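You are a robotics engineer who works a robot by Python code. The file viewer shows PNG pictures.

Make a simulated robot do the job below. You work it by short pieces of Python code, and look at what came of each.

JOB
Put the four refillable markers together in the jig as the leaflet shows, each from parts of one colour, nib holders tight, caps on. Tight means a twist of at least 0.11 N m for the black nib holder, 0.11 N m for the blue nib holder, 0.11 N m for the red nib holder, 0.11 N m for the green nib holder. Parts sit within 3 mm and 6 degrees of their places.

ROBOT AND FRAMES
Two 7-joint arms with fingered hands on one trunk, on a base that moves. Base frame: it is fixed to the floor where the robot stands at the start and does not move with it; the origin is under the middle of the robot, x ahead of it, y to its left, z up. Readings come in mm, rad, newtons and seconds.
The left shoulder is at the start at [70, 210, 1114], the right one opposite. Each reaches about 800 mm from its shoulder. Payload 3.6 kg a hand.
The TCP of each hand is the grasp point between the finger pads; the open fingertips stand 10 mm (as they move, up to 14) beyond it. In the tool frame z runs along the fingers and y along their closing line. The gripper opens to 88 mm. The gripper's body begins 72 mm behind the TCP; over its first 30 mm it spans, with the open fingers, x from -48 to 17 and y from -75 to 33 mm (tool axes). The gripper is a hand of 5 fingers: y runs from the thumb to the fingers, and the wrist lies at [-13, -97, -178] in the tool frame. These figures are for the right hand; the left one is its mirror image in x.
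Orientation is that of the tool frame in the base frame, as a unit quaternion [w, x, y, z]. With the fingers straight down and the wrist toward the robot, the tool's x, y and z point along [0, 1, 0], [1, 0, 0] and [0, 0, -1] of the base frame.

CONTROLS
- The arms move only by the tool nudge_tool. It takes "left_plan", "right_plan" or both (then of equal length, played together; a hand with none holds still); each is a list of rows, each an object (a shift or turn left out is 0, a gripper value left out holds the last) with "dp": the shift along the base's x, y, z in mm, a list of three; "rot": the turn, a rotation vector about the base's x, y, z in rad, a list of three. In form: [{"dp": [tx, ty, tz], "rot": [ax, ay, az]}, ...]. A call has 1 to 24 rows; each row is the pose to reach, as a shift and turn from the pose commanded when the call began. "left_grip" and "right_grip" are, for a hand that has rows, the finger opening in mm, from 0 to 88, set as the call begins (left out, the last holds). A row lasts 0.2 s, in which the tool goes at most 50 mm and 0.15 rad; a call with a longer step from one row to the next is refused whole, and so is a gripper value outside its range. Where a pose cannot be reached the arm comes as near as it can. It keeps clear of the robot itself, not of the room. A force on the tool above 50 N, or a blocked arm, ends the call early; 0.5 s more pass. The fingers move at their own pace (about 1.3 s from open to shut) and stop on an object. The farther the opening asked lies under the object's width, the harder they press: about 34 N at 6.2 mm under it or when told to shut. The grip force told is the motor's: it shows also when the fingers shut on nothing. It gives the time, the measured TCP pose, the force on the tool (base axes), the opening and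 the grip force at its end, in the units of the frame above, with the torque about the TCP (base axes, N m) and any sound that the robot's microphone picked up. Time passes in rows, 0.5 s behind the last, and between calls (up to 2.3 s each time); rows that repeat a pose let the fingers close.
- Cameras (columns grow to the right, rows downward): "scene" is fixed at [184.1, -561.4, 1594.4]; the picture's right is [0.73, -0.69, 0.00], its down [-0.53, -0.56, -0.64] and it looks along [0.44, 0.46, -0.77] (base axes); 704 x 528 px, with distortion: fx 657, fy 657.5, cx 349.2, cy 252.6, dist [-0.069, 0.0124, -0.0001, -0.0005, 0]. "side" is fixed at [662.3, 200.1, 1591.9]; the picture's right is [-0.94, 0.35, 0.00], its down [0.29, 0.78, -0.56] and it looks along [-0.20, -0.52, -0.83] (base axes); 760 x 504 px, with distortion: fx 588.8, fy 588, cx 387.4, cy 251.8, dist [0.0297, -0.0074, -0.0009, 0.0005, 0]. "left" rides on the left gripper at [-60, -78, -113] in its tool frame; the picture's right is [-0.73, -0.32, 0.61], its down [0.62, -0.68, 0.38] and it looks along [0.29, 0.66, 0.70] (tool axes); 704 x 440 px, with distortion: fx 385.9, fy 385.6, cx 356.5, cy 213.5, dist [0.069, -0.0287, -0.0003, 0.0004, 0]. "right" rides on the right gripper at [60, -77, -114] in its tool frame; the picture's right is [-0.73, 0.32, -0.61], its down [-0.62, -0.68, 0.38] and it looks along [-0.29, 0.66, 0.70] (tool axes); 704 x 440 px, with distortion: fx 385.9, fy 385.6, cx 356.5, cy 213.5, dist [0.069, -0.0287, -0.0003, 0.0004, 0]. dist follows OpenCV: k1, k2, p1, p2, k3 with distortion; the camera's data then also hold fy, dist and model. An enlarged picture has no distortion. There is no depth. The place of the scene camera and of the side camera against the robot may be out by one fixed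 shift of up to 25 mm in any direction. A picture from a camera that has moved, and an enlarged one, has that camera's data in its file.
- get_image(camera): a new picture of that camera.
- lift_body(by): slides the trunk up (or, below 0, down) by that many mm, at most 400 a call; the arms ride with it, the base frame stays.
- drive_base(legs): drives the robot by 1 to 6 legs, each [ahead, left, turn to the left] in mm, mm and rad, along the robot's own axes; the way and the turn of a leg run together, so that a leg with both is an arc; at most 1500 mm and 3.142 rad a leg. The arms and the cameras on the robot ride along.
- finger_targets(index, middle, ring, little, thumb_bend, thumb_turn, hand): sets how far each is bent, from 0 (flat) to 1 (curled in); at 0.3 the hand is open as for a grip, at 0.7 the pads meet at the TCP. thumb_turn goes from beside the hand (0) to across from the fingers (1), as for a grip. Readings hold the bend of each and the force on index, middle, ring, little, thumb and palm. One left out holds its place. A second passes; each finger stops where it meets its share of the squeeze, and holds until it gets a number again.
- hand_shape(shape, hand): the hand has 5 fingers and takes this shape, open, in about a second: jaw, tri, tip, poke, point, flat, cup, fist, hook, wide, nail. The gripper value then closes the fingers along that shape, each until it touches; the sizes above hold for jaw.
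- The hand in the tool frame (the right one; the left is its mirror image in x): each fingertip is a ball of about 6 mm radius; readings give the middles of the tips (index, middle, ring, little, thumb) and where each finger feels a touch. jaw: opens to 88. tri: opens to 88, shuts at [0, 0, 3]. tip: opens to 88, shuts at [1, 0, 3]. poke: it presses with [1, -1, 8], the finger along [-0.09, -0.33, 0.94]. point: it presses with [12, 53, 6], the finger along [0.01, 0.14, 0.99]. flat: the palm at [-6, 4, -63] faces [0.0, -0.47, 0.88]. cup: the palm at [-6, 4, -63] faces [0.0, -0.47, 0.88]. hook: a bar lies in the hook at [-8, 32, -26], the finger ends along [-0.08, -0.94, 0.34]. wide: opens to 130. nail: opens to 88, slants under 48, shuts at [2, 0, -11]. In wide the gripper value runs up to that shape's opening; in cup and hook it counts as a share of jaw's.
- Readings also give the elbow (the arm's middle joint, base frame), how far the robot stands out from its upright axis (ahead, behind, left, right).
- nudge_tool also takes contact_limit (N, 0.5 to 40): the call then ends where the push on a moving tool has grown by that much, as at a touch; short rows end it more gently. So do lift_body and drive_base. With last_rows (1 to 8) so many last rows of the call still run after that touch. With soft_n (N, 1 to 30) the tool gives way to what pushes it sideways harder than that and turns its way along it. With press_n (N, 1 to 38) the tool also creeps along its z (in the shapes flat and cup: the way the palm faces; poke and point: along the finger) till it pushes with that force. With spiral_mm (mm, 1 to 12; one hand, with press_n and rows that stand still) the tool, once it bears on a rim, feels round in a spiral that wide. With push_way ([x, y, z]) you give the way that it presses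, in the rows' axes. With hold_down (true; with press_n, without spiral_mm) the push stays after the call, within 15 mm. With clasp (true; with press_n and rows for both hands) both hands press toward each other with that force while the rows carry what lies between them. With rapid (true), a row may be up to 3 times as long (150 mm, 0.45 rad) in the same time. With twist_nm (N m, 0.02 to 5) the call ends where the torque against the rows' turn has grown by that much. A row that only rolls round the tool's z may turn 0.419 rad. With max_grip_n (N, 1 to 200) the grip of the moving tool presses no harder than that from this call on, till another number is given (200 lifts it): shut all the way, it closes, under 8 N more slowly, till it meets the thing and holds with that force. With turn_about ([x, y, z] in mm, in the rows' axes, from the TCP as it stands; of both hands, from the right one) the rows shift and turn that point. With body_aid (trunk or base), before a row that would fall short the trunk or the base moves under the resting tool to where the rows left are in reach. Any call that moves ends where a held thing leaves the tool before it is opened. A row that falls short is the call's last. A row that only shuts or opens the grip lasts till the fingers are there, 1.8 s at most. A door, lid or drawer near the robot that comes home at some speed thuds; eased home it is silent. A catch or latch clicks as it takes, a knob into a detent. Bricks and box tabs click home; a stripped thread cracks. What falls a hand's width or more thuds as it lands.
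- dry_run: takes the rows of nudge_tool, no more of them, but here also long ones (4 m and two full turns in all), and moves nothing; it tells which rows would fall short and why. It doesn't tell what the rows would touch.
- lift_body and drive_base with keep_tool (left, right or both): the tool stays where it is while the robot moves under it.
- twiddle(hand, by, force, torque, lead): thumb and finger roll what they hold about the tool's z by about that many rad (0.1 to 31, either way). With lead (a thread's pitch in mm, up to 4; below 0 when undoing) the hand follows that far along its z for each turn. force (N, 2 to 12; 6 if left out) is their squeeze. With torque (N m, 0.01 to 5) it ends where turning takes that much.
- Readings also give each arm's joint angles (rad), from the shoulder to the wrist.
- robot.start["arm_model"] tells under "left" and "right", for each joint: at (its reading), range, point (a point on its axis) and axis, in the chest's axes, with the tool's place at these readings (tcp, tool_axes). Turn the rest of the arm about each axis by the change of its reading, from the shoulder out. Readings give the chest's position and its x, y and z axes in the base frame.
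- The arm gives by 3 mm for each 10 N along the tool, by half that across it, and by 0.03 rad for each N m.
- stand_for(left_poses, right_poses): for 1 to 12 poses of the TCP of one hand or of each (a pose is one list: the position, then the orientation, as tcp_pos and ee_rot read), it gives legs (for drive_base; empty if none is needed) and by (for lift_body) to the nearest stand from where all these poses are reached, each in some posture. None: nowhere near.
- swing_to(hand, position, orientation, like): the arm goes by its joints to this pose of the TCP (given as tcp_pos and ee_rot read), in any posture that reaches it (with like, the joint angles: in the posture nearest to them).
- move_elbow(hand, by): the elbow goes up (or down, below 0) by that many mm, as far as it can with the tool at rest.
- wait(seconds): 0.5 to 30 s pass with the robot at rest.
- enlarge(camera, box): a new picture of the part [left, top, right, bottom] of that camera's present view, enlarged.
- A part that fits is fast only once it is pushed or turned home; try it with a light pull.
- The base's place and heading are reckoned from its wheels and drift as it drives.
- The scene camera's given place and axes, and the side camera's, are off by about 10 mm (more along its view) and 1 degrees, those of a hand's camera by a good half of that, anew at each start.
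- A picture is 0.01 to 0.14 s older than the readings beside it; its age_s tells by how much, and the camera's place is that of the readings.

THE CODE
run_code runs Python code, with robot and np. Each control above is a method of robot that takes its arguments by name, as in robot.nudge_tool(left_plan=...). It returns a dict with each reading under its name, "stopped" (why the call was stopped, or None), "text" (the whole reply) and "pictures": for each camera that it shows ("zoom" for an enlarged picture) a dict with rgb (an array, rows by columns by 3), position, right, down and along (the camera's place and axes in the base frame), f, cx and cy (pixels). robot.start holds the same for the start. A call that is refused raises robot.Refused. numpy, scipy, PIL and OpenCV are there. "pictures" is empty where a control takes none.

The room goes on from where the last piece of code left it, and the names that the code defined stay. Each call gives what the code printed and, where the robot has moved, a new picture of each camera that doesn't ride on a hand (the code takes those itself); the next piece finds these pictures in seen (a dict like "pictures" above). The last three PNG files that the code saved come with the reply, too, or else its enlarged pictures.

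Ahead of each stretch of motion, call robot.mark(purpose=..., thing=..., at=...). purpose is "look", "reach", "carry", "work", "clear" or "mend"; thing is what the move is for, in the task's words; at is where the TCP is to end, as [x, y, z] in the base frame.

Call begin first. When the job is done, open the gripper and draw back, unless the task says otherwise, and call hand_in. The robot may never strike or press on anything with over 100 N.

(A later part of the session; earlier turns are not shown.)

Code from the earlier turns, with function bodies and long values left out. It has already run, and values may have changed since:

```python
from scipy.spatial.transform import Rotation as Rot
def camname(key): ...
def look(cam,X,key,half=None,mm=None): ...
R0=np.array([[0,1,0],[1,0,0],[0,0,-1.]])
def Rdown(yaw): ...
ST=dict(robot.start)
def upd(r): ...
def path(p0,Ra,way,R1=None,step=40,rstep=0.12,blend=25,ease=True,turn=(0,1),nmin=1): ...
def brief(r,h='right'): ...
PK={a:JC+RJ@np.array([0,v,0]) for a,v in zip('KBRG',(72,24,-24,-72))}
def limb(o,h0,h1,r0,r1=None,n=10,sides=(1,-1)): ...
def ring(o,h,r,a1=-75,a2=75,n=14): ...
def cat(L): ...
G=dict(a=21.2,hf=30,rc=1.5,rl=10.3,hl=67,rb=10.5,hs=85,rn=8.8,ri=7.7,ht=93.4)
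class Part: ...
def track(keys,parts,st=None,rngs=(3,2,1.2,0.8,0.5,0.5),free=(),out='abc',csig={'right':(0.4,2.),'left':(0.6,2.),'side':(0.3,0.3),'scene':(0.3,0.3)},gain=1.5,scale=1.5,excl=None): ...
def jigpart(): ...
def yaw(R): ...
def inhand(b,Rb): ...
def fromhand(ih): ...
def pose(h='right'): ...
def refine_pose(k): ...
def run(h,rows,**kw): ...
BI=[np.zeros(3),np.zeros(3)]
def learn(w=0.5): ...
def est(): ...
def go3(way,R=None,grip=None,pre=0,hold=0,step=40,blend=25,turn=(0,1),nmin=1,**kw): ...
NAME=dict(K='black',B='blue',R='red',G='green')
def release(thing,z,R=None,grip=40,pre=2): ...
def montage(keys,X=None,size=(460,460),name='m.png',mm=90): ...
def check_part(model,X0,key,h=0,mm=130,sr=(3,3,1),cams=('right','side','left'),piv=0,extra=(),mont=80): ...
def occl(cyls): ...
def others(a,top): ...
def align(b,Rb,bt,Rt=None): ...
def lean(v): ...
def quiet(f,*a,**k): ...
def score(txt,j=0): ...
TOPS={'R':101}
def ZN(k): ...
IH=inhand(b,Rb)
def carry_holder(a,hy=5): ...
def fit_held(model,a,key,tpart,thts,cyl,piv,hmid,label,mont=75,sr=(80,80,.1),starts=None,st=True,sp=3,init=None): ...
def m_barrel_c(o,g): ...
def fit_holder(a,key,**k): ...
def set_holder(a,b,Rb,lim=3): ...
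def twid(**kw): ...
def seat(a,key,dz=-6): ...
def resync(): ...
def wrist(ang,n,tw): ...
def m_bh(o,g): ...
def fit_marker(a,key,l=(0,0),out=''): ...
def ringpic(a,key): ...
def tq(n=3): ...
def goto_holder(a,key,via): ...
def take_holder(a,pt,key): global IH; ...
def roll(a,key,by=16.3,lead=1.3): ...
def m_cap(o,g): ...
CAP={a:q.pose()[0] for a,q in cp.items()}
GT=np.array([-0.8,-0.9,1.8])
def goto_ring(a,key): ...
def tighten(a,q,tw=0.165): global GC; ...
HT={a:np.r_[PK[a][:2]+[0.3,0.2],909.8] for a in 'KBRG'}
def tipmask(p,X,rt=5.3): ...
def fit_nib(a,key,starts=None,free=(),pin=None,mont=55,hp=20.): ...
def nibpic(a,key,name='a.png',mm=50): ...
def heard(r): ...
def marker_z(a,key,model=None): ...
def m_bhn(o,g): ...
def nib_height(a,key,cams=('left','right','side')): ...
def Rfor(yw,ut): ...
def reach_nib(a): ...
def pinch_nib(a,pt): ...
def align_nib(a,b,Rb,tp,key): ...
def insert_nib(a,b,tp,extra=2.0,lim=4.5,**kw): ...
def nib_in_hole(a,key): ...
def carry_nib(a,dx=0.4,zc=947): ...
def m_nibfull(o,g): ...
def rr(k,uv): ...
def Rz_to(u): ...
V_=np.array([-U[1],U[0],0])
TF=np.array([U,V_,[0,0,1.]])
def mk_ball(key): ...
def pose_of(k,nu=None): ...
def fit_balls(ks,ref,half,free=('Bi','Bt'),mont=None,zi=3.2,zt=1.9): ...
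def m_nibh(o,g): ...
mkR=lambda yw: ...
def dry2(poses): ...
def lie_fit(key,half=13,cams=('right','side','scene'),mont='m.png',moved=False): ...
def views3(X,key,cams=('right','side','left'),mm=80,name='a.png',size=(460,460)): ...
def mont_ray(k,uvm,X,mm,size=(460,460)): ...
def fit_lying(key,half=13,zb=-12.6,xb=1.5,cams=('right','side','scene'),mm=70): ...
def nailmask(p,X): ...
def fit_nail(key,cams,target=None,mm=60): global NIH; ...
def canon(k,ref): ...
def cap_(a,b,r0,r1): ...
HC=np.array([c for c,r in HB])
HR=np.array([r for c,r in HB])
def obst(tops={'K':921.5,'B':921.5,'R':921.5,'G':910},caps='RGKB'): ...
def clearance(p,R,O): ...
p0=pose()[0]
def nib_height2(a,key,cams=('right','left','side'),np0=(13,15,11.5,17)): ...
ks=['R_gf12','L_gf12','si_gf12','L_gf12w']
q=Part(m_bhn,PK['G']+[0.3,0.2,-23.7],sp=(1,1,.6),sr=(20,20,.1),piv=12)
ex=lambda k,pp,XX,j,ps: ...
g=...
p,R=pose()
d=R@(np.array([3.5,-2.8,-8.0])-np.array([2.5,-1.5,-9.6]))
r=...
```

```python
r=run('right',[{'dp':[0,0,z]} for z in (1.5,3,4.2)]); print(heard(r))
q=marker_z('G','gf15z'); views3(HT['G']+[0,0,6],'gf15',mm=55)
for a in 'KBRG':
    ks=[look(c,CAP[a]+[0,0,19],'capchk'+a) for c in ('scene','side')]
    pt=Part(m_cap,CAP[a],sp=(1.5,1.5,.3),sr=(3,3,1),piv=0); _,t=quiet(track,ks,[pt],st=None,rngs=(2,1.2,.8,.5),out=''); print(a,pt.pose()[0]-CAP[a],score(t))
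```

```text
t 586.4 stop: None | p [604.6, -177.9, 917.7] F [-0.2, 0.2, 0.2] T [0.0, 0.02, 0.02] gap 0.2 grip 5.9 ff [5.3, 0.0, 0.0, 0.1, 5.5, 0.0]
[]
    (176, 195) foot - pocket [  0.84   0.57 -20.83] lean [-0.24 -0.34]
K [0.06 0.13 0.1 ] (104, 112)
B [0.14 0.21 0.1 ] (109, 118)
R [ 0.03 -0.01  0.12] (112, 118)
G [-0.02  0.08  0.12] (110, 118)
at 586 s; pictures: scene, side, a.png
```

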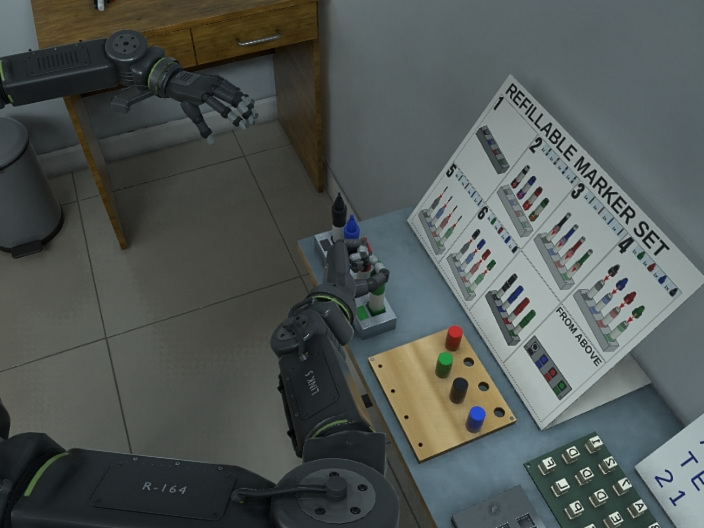

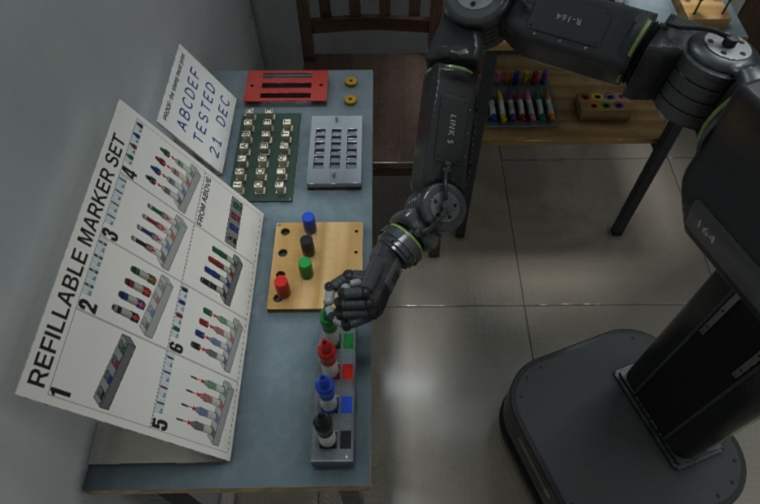

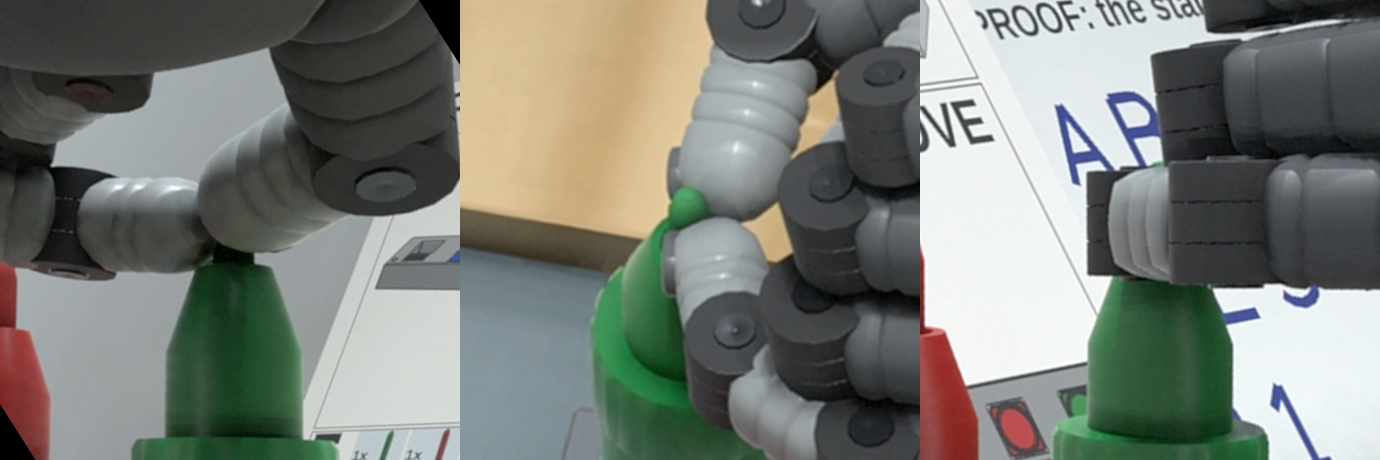

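```python
r=run('right',[{'dp':[0,0,-1.8]},{'dp':[0,0,-3.0]}])
p,R=est(); Rc=Rdown(-8); HC_=HC[:-6].copy(); HR_=HR[:-6].copy(); HC,HR=HC_,HR_
robot.mark(purpose='clear',thing='green nib',at=(p+[0,0,24]).tolist())
r=run('right',[{'dp':[0,0,0]},{'dp':[0,0,0]},{'dp':[0,0,5]},{'dp':[0,0,15]},{'dp':[0,0,24]}],right_grip=16); print(heard(r))
nib_height2('G','gf16',np0=(11.5,12.5))
p,R=est(); pc=np.r_[(CAP['K']-Rc@GT)[:2],866]
rows=path(p,R,[p-25*V_+[0,0,8],np.r_[pc[:2]+40*V_[:2],930],pc],Rc,step=30,rstep=0.135,blend=30,turn=(0.02,0.95))
print(len(rows),min(clearance(p+w_['dp'],Rot.from_rotvec(w_['rot']).as_matrix()@R,obst({a:921.5 for a in 'KBRG'})) for w_ in rows))
print(robot.dry_run(right_plan=rows)['text'][:200])
```

```text
t 587.2 stop: None | p [606.6, -178.4, 914.2] F [0.2, 0.3, 0.1] T [-0.01, 0.01, -0.04] gap 0.2 grip 5.8 ff [5.4, 0.0, 0.1, 0.0, 5.4, 0.0]
t 589.5 stop: None | p [605.3, -176.9, 939.0] F [1.0, 0.0, 0.1] T [0.01, 0.01, -0.03] gap 16.4 grip 0.1 ff [0.0, 0.0, 0.0, 0.0, 0.0, 0.0]
[]
    G (374, 419) nib stands out 11.63 foot - pocket [  0.52   0.39 -23.77] lean [-0.05  0.02] nib top in hand [19.49 -0.56 -5.09]
18 (np.float64(14.3), 'G', [2.0, 4.0, -13.0])
every row is in reach
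right fingertips at the last pose, as now bent (base frame): [[598.0, -351.0, 874.0], [580.0, -358.0, 904.0], [575.0, -371.0, 911.0], [572.0, -381.0, 916.0], [569.0, -347.0, 876.
at 590 s; pictures: scene, side, m.png
```

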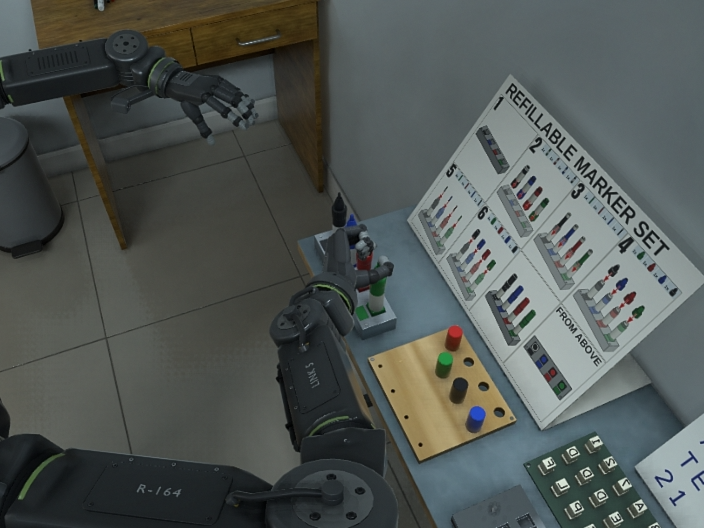

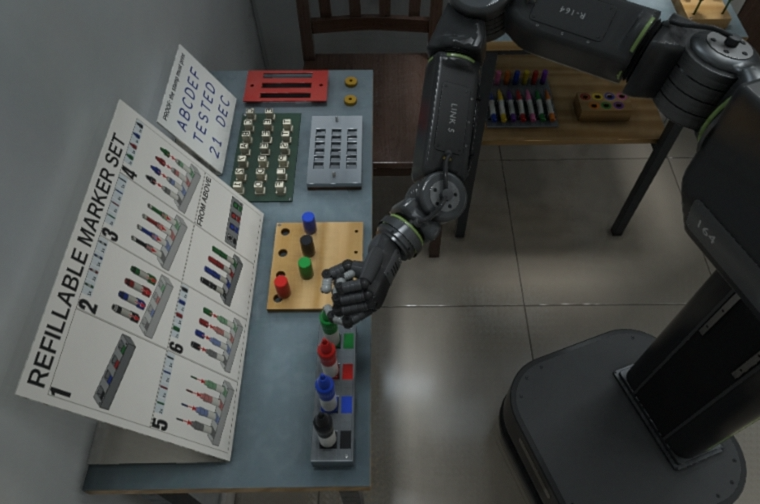

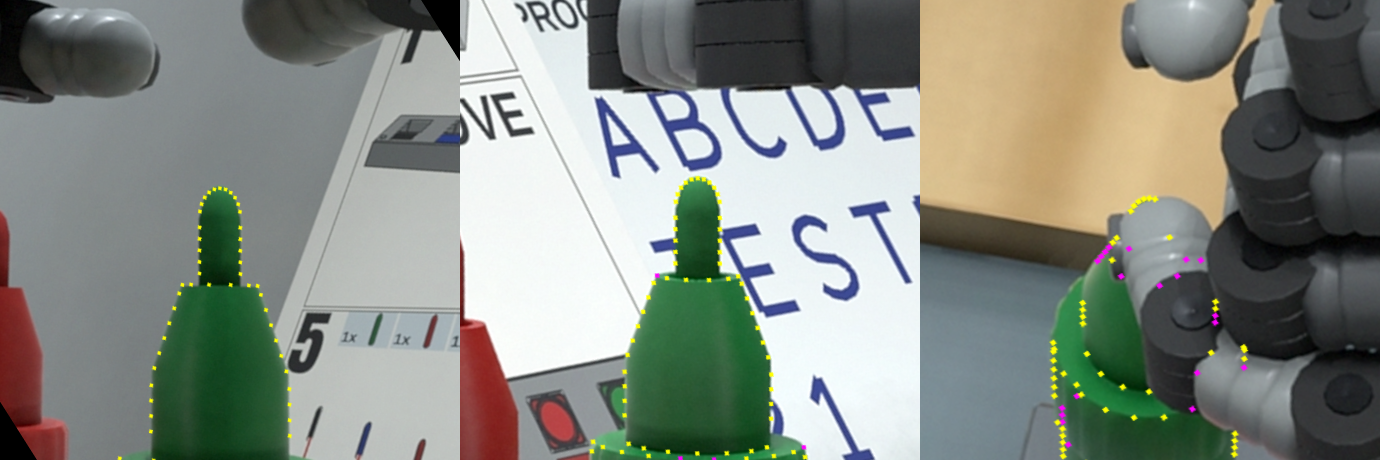

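```python
CH=25.0; GC=GT.copy(); TZB=GT[2]
pgc=CAP['K']+[0,0,CH]-Rc@GT
robot.mark(purpose='reach',thing='black cap',at=pgc.tolist())
r=run('right',rows); print(r['right_joint angles'])
r=upd(robot.hand_shape(shape='tri',hand='right')); brief(r,'right'); BI[0][:]=[0.6,-1.6,0.6]; BI[1][:]=[-0.003,-0.002,-0.011]
r=go3([pgc+[0,0,0.3]],Rc,grip=36,step=14)
pt=check_part(m_cap,CAP['K'],'cK0',h=CH,mm=130,mont=90)
```

```text
t 594.1 stop: None | p [583.5, -351.5, 864.9] F [-0.1, -0.3, 0.5] T [0.0, -0.02, -0.01] gap 16.4 grip 0.1 ff [0.1, 0.1, 0.1, 0.0, 0.1, 0.0]
[1.775, 1.105, -2.037, 1.686, 1.087, -0.827, 0.977]
t 595.0 stop: None | p [583.8, -351.2, 865.0] F [0.6, -0.7, 0.4] T [-0.01, -0.01, 0.03] gap 80.5 grip 0.1 ff [0.0, 0.1, 0.1, 0.0, 0.0, 0.0]
t 596.8 stop: None | p [583.1, -351.3, 818.5] F [0.4, -0.1, -0.2] T [0.01, -0.01, -0.05] gap 33.8 grip 0.1 ff [0.1, 0.0, 0.0, 0.0, 0.1, 0.1]
   rows 5 err [-0.07 -0.02 -2.43] rot err mrad [4.92 1.36 8.45]
inliers {('R_cK0', 0): '29/36', ('si_cK0', 0): '43/55', ('L_cK0', 0): '48/56'}
cam nuis {'left': [-0.1, 0.2, 0.1, -1.6, -0.7, 0.5], 'right': [-0.4, 0.7, -0.5, -1.0, -0.7, 0.2], 'side': [0.0, 0.1, 0.0, -0.1, 0.0, -0.0]}
part in hand [-0.86  0.33 -0.75] wanted [-0.8 -0.9  1.8]
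   true-cmd [-0.52 -1.47 -2.13] [ 2.31  0.38 -2.95]
at 597 s; pictures: scene, side, m.png
```

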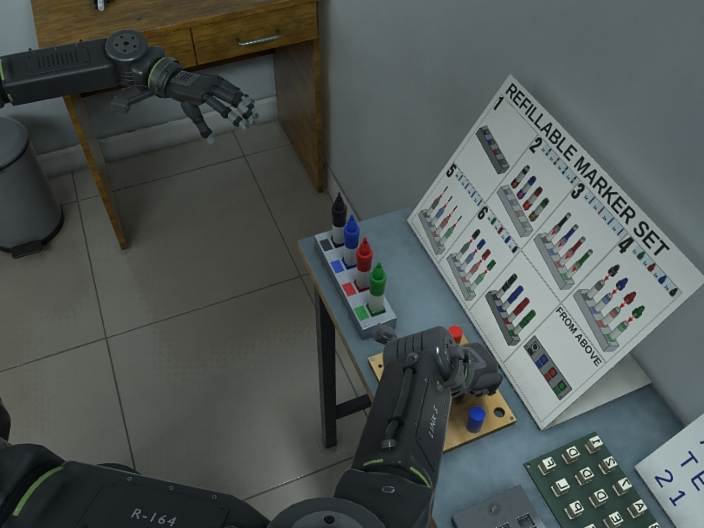

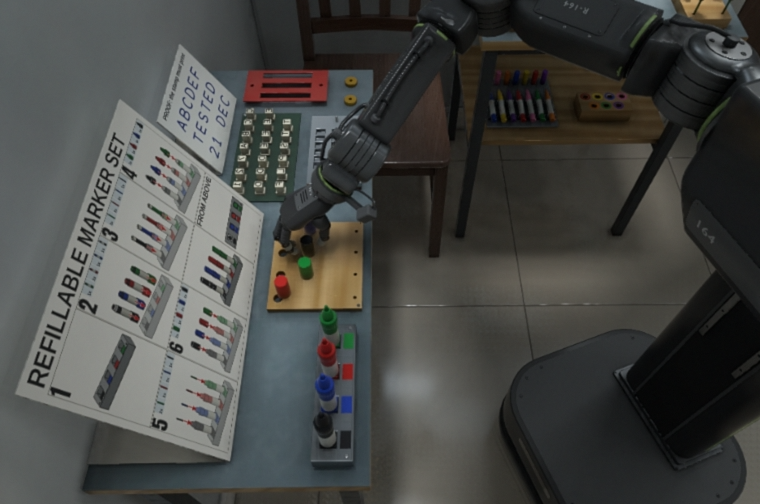

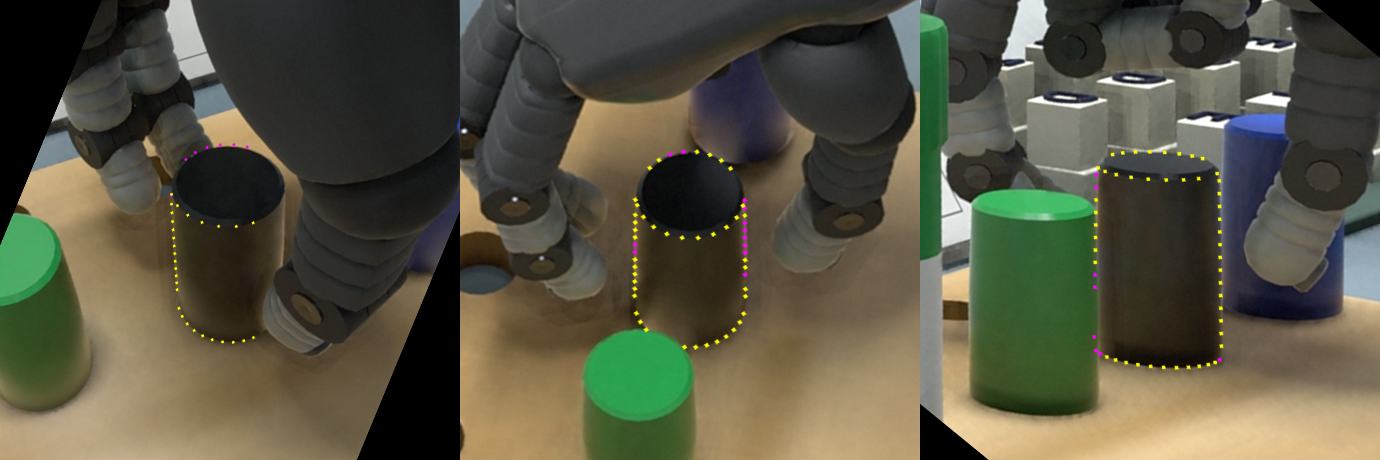

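```python
def take_cap(a,pt,zc=960):
    global IH,HCAP
    p,R=pose(); b=pt.pose()[0]; HCAP=float((p+R@GT-b)[2]); d=pt.at(HCAP)-(p+R@GT); print('   centring',d,'grip at h',HCAP)
    r=run('right',[{'dp':d.tolist()}]*6,right_grip=0,max_grip_n=10); print(r['right_fingertips'][:2],r['right_fingertips'][4])
    assert 12<r['right_finger_gap']<22
    p,R=pose(); IH=(np.r_[GT[:2],GT[2]+HCAP-0.5],Rdown(yaw(R@R0.T)).T)
    views3(CAP[a]+[0,0,22],'c%s1'%a,mm=80,name='b.png'); return r
def carry_cap(a,hy=-5,zc=960):
    p,R=est(); Rt=Rdown(hy); tg=np.r_[HT[a][:2],915]-Rt@IH[0]
    robot.mark(purpose='carry',thing=NAME[a]+' cap',at=[float(tg[0]),float(tg[1]),float(tg[2]-25)])
    u=(tg-p)[:2]/np.linalg.norm((tg-p)[:2])
    r=go3([[p[0],p[1],875],np.r_[p[:2]+u*min(40,0.25*np.linalg.norm((tg-p)[:2])),zc],[tg[0],tg[1],zc],tg],Rt,blend=16,turn=(.3,.9),step=32); print(r['right_fingertips'][:2],r['right_fingertips'][4],heard(r)); return r
def fit_cap(a,key,**k):
    return fit_held(m_cap,a,key,lambda:Part(m_bh,PK[a]+[0.3,0.2,-23.7],sp=(1,1,.6),sr=(25,25,.1),piv=12),84.4+17.54,[(0,10.8,0,37.8),(1,11.7,84,101.9)],HCAP,8,'cap foot - shoulder',mont=90,**k)
TOPS.update({a:125 for a in 'KBRG'})
r=take_cap('K',pt); r=carry_cap('K'); b,Rb,tp=fit_cap('K','cK2')
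```

```text
centring [ 1.22 -0.24 -0.  ] grip at h 22.45914532420761
t 598.6 stop: None | p [585.1, -352.7, 819.6] F [0.5, 0.4, -0.1] T [0.01, 0.01, 0.02] gap 13.5 grip 8.0 ff [2.8, 4.7, 0.0, 0.0, 7.7, 0.0]
[[6.8, 11.5, 3.2], [-9.2, 12.9, 2.4]] [1.2, -15.5, 3.6]
t 603.0 stop: None | p [646.7, -42.0, 941.1] F [0.6, -0.1, -0.6] T [0.0, 0.0, 0.0] gap 14.2 grip 9.7 ff [5.2, 5.7, 0.0, 0.0, 9.8, 0.0]
   rows 16 err [-0.85  0.43  0.83] rot err mrad [-3.67 -0.69  5.83]
[[7.6, 10.9, 3.2], [-8.2, 13.2, 4.0]] [-0.4, -15.5, 1.8] []
(127, 149) (308, 365) cap foot - shoulder [-1.1   0.19 26.49] lean [ 0.99 -2.99] | grip in hand [-1.83 -0.44  1.13] [ -3.04   1.27 -57.21]
   true-cmd [-1.19 -1.29  0.01] [-2.93 -1.26 -2.09]
at 603 s; pictures: scene, side, b.png, m.png
```

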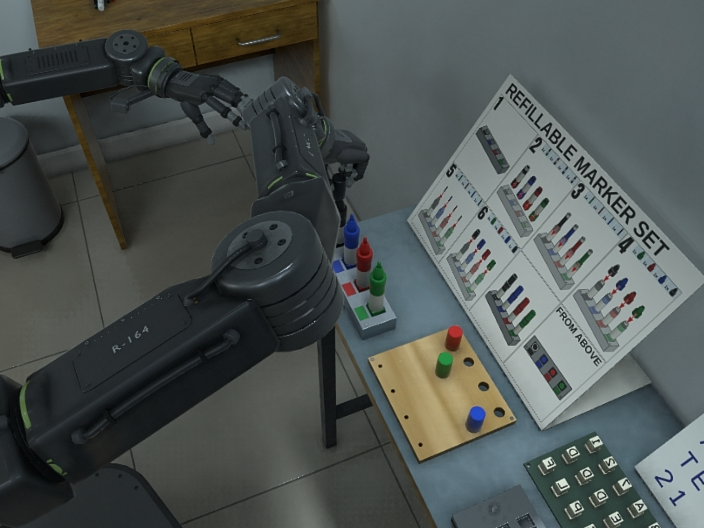

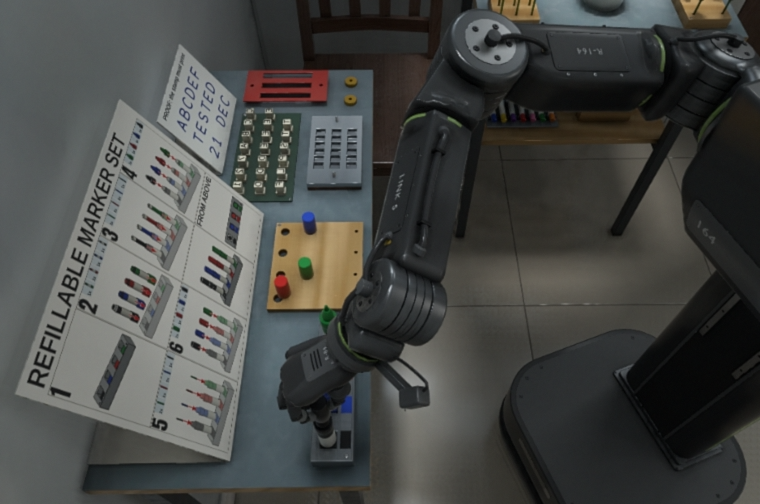

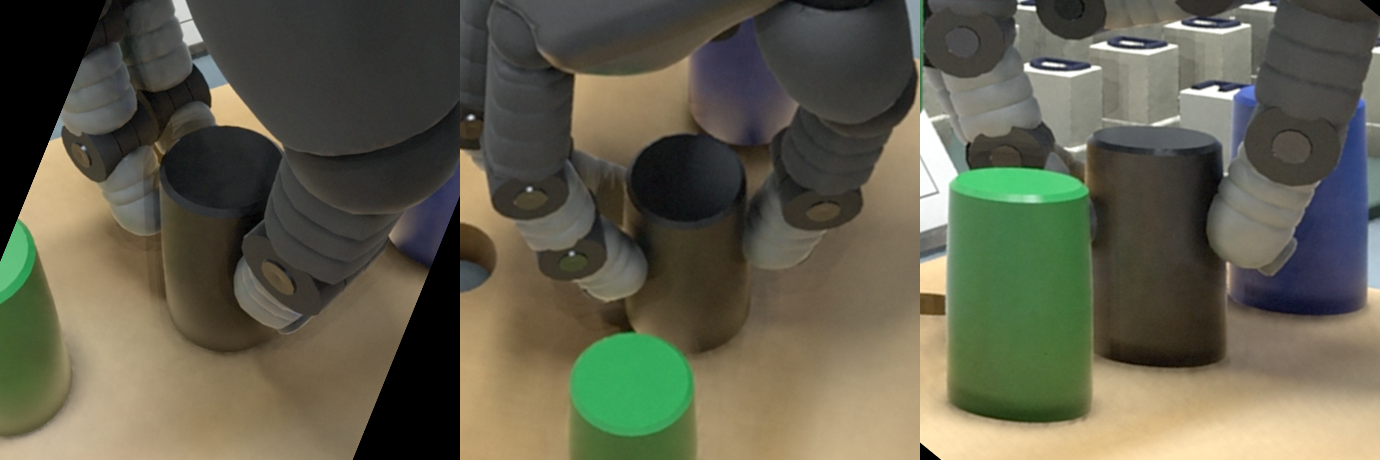

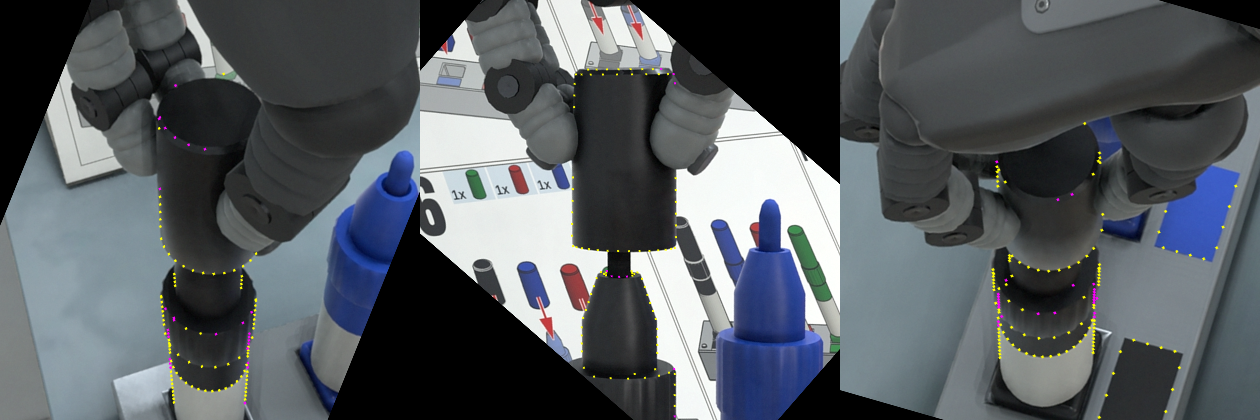

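```python
def fit_cap(a,key,starts=((0,0),(0,3),(0,-3),(2,0),(-2,0)),zs=(0,)):
    b0,Rb0=fromhand(IH); X=b0+Rb0[:,2]*8
    ks=[look('right',X+[0,0,5],key,mm=150),look('left',X+[0,0,5],key,mm=130),look('side',X,key),look('left',X-[0,0,40],key+'w',mm=240)]
    ex=occl([(0,10.6,0,37.8),(1,11.5,84.4,101.9)]+others(a,TOPS)); res=[]
    for l in starts:
      for dz in zs:
        R1=lean(l)@Rb0; held=Part(m_cap,b0+[0,0,dz]+(Rb0[:,2]-R1[:,2])*HCAP,R1,sp=2,sr=(80,80,.1),piv=HCAP); tg=Part(m_bh,PK[a]+[0.3,0.2,-23.7],sp=(1,1,1),sr=(25,25,.1),piv=12)
        _,txt=quiet(track,ks,[held,tg,jigpart()],st=ST,out='',excl=ex); res.append((score(txt),score(txt,1),held,tg,track.nu,track.ims))
    print('   ',[(s[0],np.round(h.pose()[1][:2,2]*57.3,1).tolist()) for s,_,h,*_ in res])
    s,s1,held,tg,track.nu,track.ims=max(res,key=lambda t:t[0][0]+0.3*t[1][0]); refine_pose(ks[0]); montage(ks[:3],X+[0,0,5],mm=85)
    b,Rb=held.pose(); p,R=pose(); tp=tg.at(84.4+17.54); print(s,s1,'cap foot - shoulder',b-tp,'lean',Rb[:2,2]*57.3,'| marker foot',tg.pose()[0]-PK[a],'lean',tg.pose()[1][:2,2]*57.3,'| grip in hand',R.T@(held.at(HCAP)-p),R.T@Rb[:,2]*57.3); learn(); return b,Rb,tp
b,Rb,tp=fit_cap('K','cK2')
```

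```text
[(125, [1.0, -3.1]), (130, [1.0, -2.9]), (125, [1.0, -3.2]), (125, [1.1, -3.2]), (125, [1.0, -3.1])]
(130, 147) (329, 371) cap foot - shoulder [-1.14  0.24 26.54] lean [ 0.99 -2.91] | marker foot [  0.11   0.16 -23.8 ] lean [0.07 0.09] | grip in hand [-1.79 -0.43  1.13] [ -2.98   1.25 -57.21]
   true-cmd [-1.17 -1.28  0.04] [-3.14 -1.18 -2.  ]
at 603 s; pictures: m.png
```

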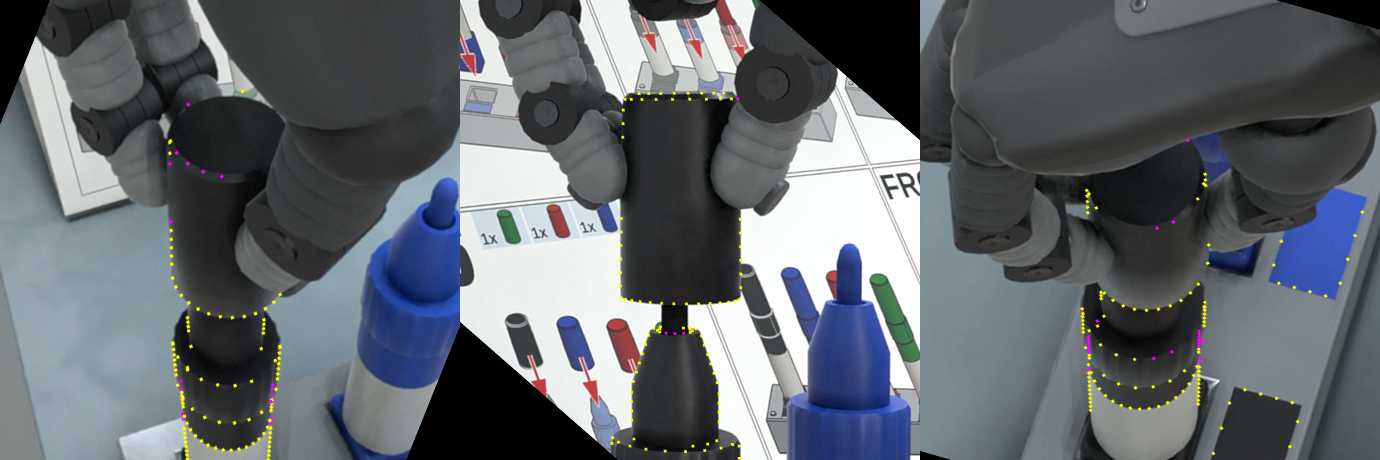

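```python
Rb2=lean([1.0,-2.2]); r=align(b,Rb2,tp+[0,0,12.5]); print(heard(r))
b,Rb,tp=fit_cap('K','cK3')
```

```text
t 604.0 stop: None | p [648.6, -40.1, 926.0] F [-0.6, 0.4, -0.7] T [-0.03, -0.01, -0.03] gap 13.9 grip 10.1 ff [4.3, 6.4, 0.0, 0.0, 9.8, 0.1]
[]
    [(118, [0.5, 0.3]), (122, [0.4, 0.6]), (117, [0.5, 0.1]), (118, [0.5, 0.2]), (119, [0.5, 0.3])]
(122, 139) (278, 320) cap foot - shoulder [ 0.08 -1.34 11.92] lean [0.41 0.64] | marker foot [  0.16   0.05 -23.76] lean [0.06 0.29] | grip in hand [-1.59 -0.66  0.86] [ -1.62   1.04 -57.27]
   true-cmd [-0.68 -2.07 -0.77] [-2.84  7.93 -3.06]
at 604 s; pictures: scene, side, m.png
```

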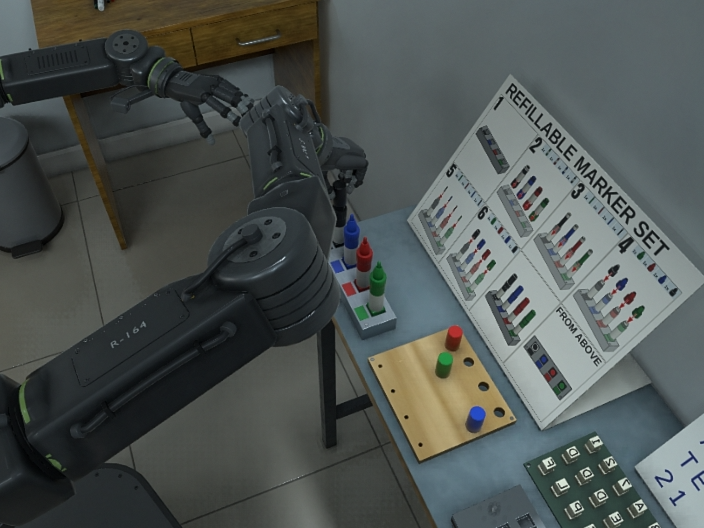

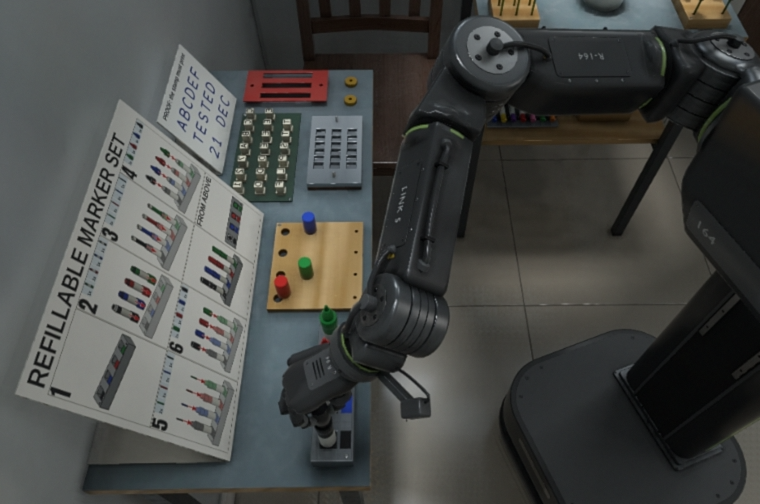

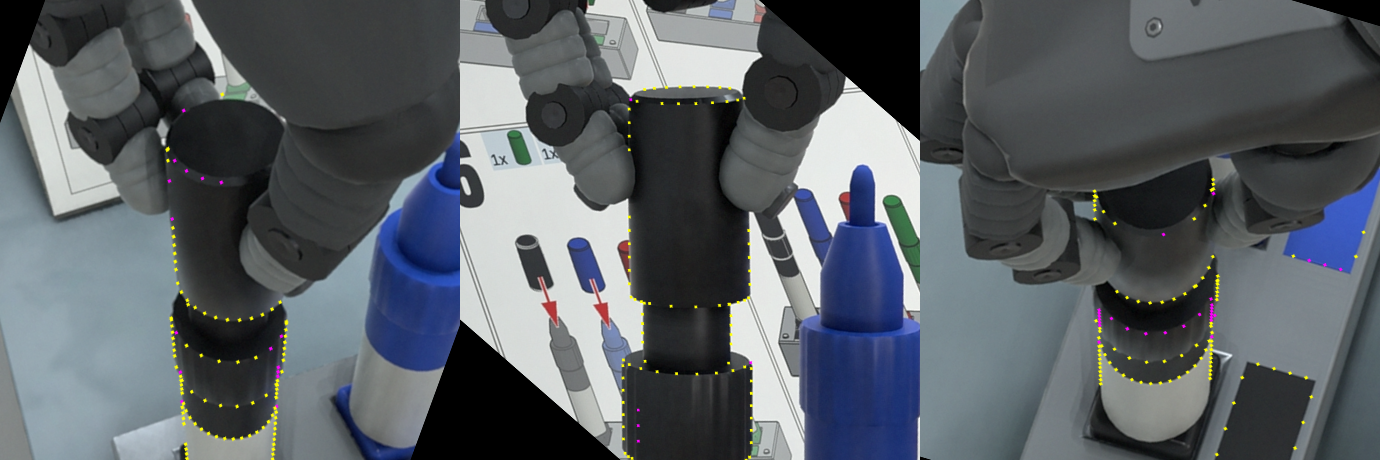

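```python
def press_cap(a,b,tp,lim=12,extra=5.0):
    d=tp-b; h=-d[2]; p0=pose()[0]; robot.mark(purpose='work',thing=NAME[a]+' cap',at=(p0+d).tolist())
    zs=list(np.linspace(min(1.0,h/6),h-3,6))+list(np.arange(h-2,h+extra+.01,1.0))
    r=run('right',[{'dp':[d[0],d[1],-z]} for z in zs],contact_limit=lim); print(heard(r),'moved',pose()[0]-p0,'planned',h,r['right_fingertips'][:2],r['right_fingertips'][4]); return r
IH=inhand(b,Rb); r=press_cap('K',b,tp)
b,Rb,tp=fit_cap('K','cK4',starts=((0,0),(0,2)),zs=(0,2))
```

```text
t 607.2 stop: None | p [648.4, -40.3, 911.6] F [-0.3, -0.2, 9.1] T [0.01, 0.0, 0.02] gap 15.1 grip 10.2 ff [5.1, 7.7, 0.1, 0.0, 11.1, 0.0]
['heard: snap'] moved [ -0.33   1.05 -12.56] planned 11.923977239931787 [[8.3, 10.8, 2.8], [-7.8, 11.5, 3.0]] [-0.4, -15.5, 1.8]
    [(114, [0.5, -0.6]), (113, [0.5, -0.7]), (113, [0.5, -0.6]), (113, [0.5, -0.6])]
(114, 145) (267, 302) cap foot - shoulder [0.2  0.1  0.47] lean [ 0.54 -0.61] | marker foot [  0.07   0.27 -23.96] lean [-0.07  0.11] | grip in hand [-1.91 -0.26 -0.16] [ -2.61   1.75 -57.21]
   true-cmd [-1.11 -2.25  3.48] [ 0.74 -0.73 -2.35]
at 607 s; pictures: scene, side, m.png
```

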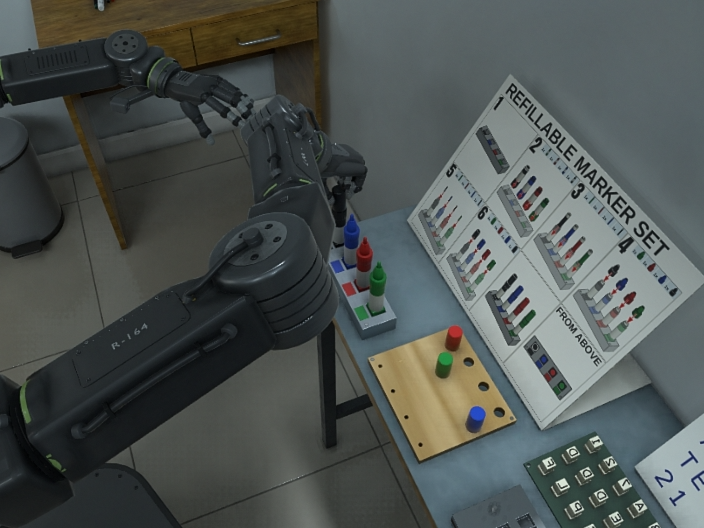

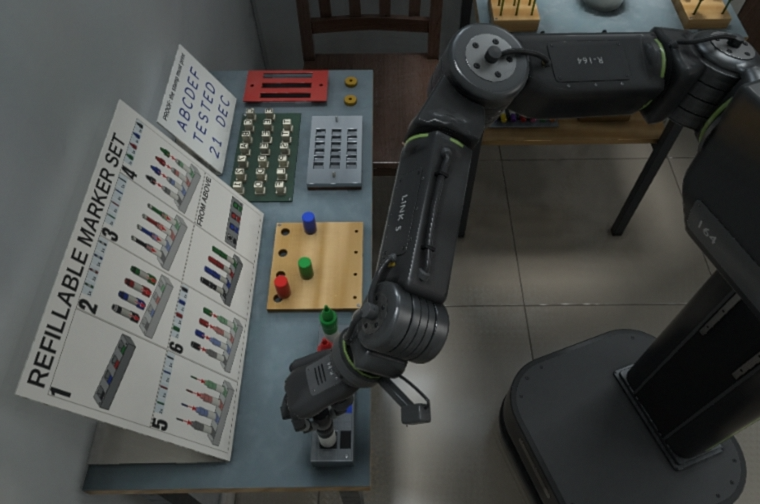

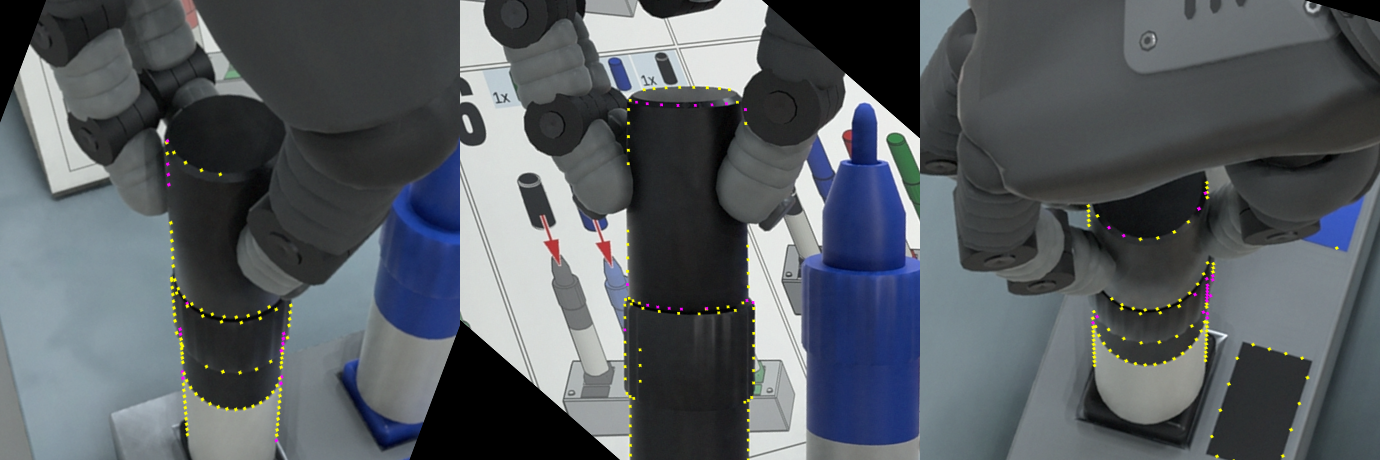

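```python
BI[0][:]=[-0.6,-1.8,-0.3]
def m_full(o,g):
    X,T,V=m_cap(o-[0,0,101.94],g); Xh,Th,Vh=cat([limb(o,86.4,100.4,g['Hr'],n=7),ring(o,84.4,g['Hr'],-75,75,10),ring(o,101.94,g['Hr'],-80,80,10)])
    return cat([m_barrel_c(o,g),(Xh,Th,Vh),(X+[0,0,101.94],T,V)])
def pull_cap(a,up=7.0):
    r=run('right',[{'dp':[0,0,z]} for z in (up*.35,up*.7,up)]); print(heard(r)); q=marker_z(a,'c%s5z'%a,m_full); views3(HT[a]-[0,0,15],'c%s5'%a,mm=80); return q
q=pull_cap('K')
```

```text
t 608.0 stop: None | p [647.6, -40.1, 913.7] F [-0.4, -0.1, 0.8] T [0.02, -0.04, 0.02] gap 15.0 grip 10.0 ff [4.7, 6.6, 0.1, 0.1, 9.8, 0.0]
[]
    (191, 223) foot - pocket [ -0.01   0.68 -23.82] lean [0.1  0.02]
at 608 s; pictures: scene, side, a.png
```

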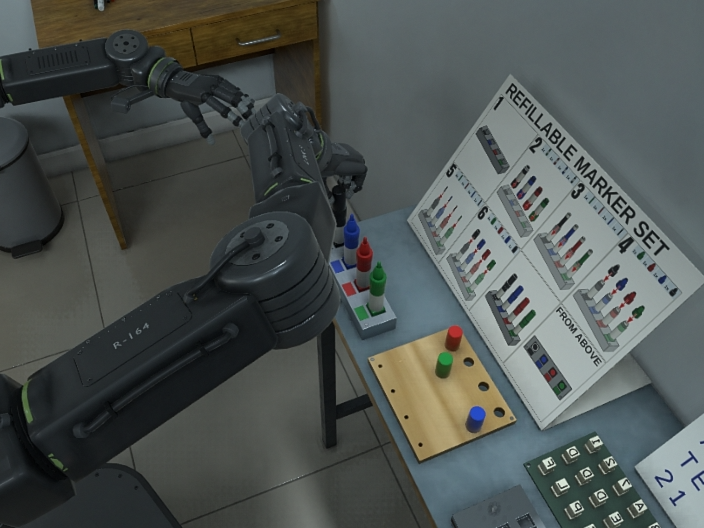

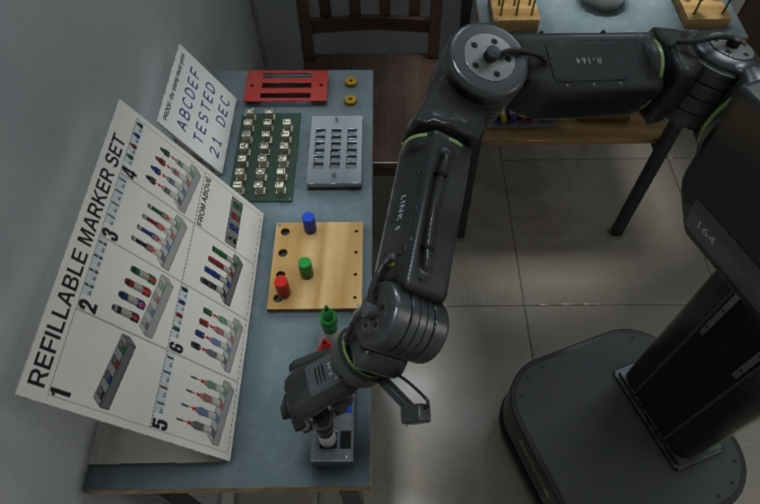

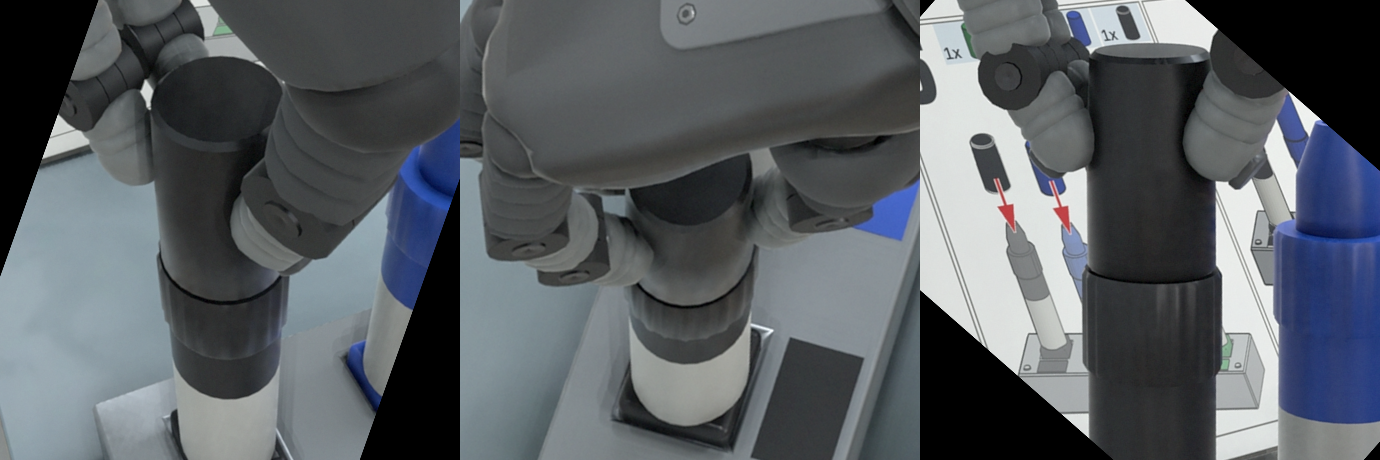

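```python
r=run('right',[{'dp':[0,0,1.5]},{'dp':[0,0,3]}]); print(heard(r)); q=marker_z('K','cK6z',m_full); views3(HT['K']-[0,0,15],'cK6',mm=80)
```

```text
t 608.8 stop: None | p [648.1, -40.4, 918.4] F [0.6, -0.3, -0.3] T [-0.01, 0.0, 0.02] gap 14.2 grip 10.2 ff [5.5, 6.3, 0.0, 0.0, 9.8, 0.0]
[]
    (194, 230) foot - pocket [ -0.01   0.32 -20.43] lean [0.25 0.11]
at 609 s; pictures: scene, side, a.png
```

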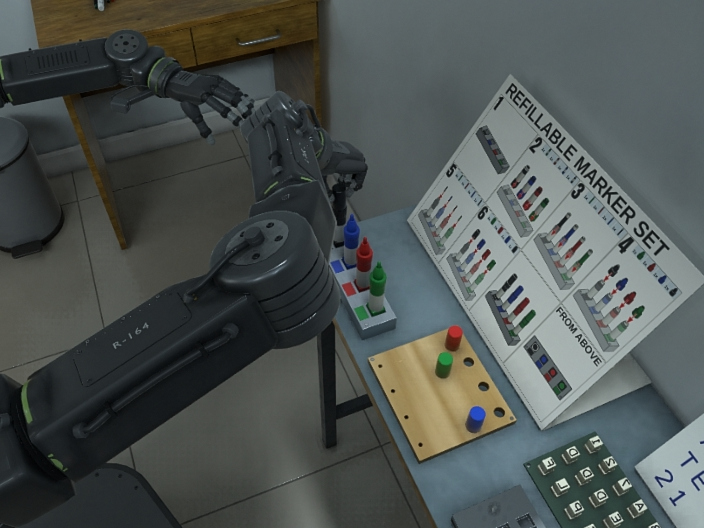

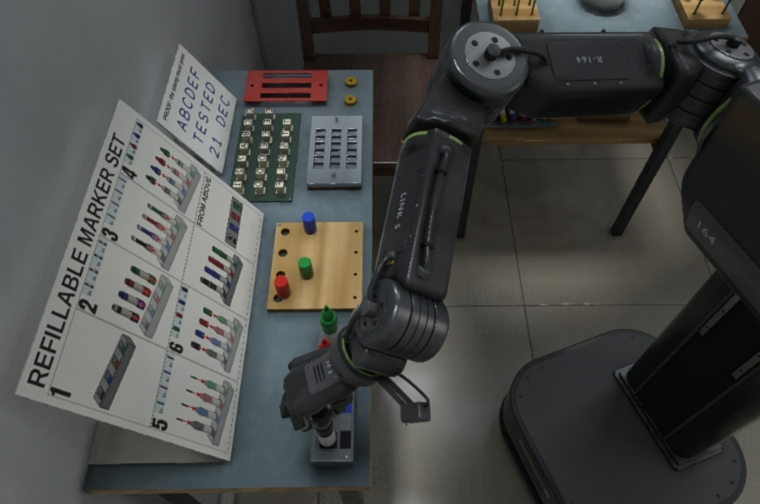

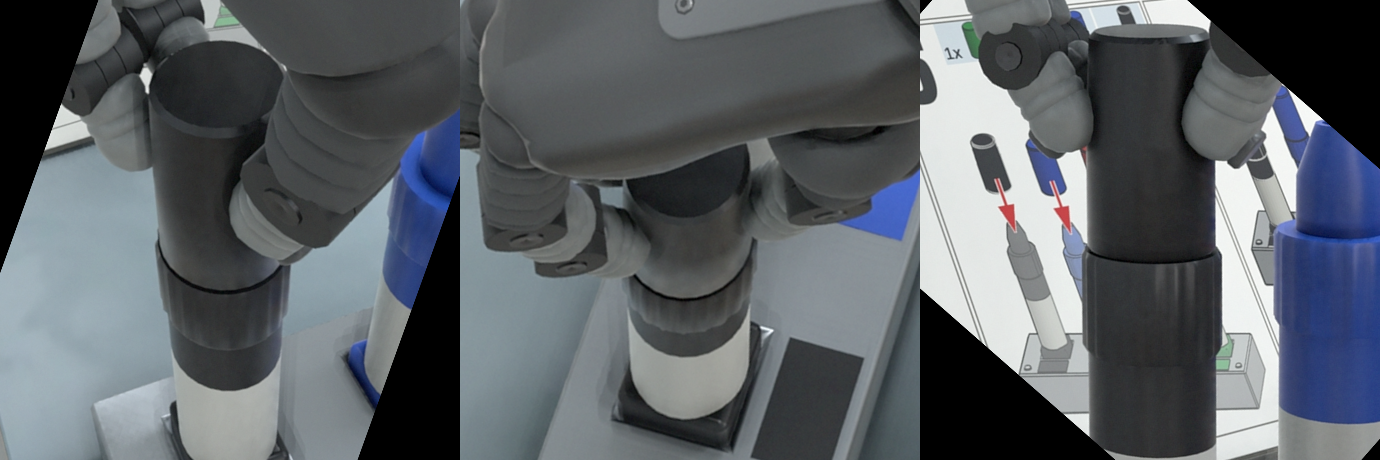

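```python
def leave_cap(a,down):
    r=run('right',[{'dp':[0,0,-down*.6]},{'dp':[0,0,-down]}])
    r=release(NAME[a]+' cap',948,Rdown(-6),grip=36,pre=2); print(heard(r)); TOPS[a]=140
    return marker_z(a,'c%s7z'%a,m_full)
def reach_cap(a,yw=-8):
    Rc=Rdown(yw); pg=CAP[a]+[0,0,23.5]-Rc@GT; p,_=est(); BI[0][:]=[-0.3,-1.5,-1.0]; BI[1][:]=[0.0,0.0,-0.003]
    robot.mark(purpose='reach',thing=NAME[a]+' cap',at=pg.tolist()); u=(p-pg)[:2]/np.linalg.norm((p-pg)[:2])
    r=go3([np.r_[pg[:2]+u*25,942],[pg[0],pg[1],870],pg],Rc,grip=36,blend=25,step=38,turn=(0,.6))
    return check_part(m_cap,CAP[a],'c%s0'%a,h=23.5,mm=130,mont=90)
q=leave_cap('K',4.0); pt=reach_cap('B')
```

```text
t 609.7 stop: None | p [650.8, -40.8, 913.9] F [0.9, -0.5, -0.1] T [0.01, 0.0, -0.01] gap 14.0 grip 9.4 ff [6.2, 6.5, 0.0, 0.0, 9.5, 0.0]
t 612.2 stop: None | p [649.5, -40.2, 950.2] F [0.2, 0.5, -0.4] T [0.01, -0.02, 0.02] gap 34.2 grip 0.0 ff [0.0, 0.0, 0.0, 0.0, 0.0, 0.0]
   rows 4 err [0.95 0.51 0.98] rot err mrad [-4.96 -2.    1.8 ]
[]
    (232, 281) foot - pocket [  0.25   0.4  -23.86] lean [ 0.1  -0.42]
t 616.1 stop: None | p [567.2, -397.4, 820.5] F [-0.8, 0.4, -0.5] T [-0.02, 0.01, 0.0] gap 34.2 grip 0.1 ff [0.0, 0.0, 0.0, 0.1, 0.0, 0.0]
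   rows 14 err [ 0.25 -0.36  0.04] rot err mrad [-2.86  2.01  2.09]
inliers {('R_cB0', 0): '41/52', ('si_cB0', 0): '48/59', ('L_cB0', 0): '50/58'}
cam nuis {'left': [-0.1, 0.2, -0.0, -1.0, -0.4, 0.4], 'right': [0.1, 1.2, -0.4, -1.6, -0.3, 0.1], 'side': [0.0, 0.1, -0.0, -0.1, 0.0, -0.0]}
part in hand [0.45 0.21 1.54] wanted [-0.8 -0.9  1.8]
   true-cmd [-1.39 -2.53 -1.18] [-2.95  3.3  -1.84]
at 616 s; pictures: scene, side, m.png
```

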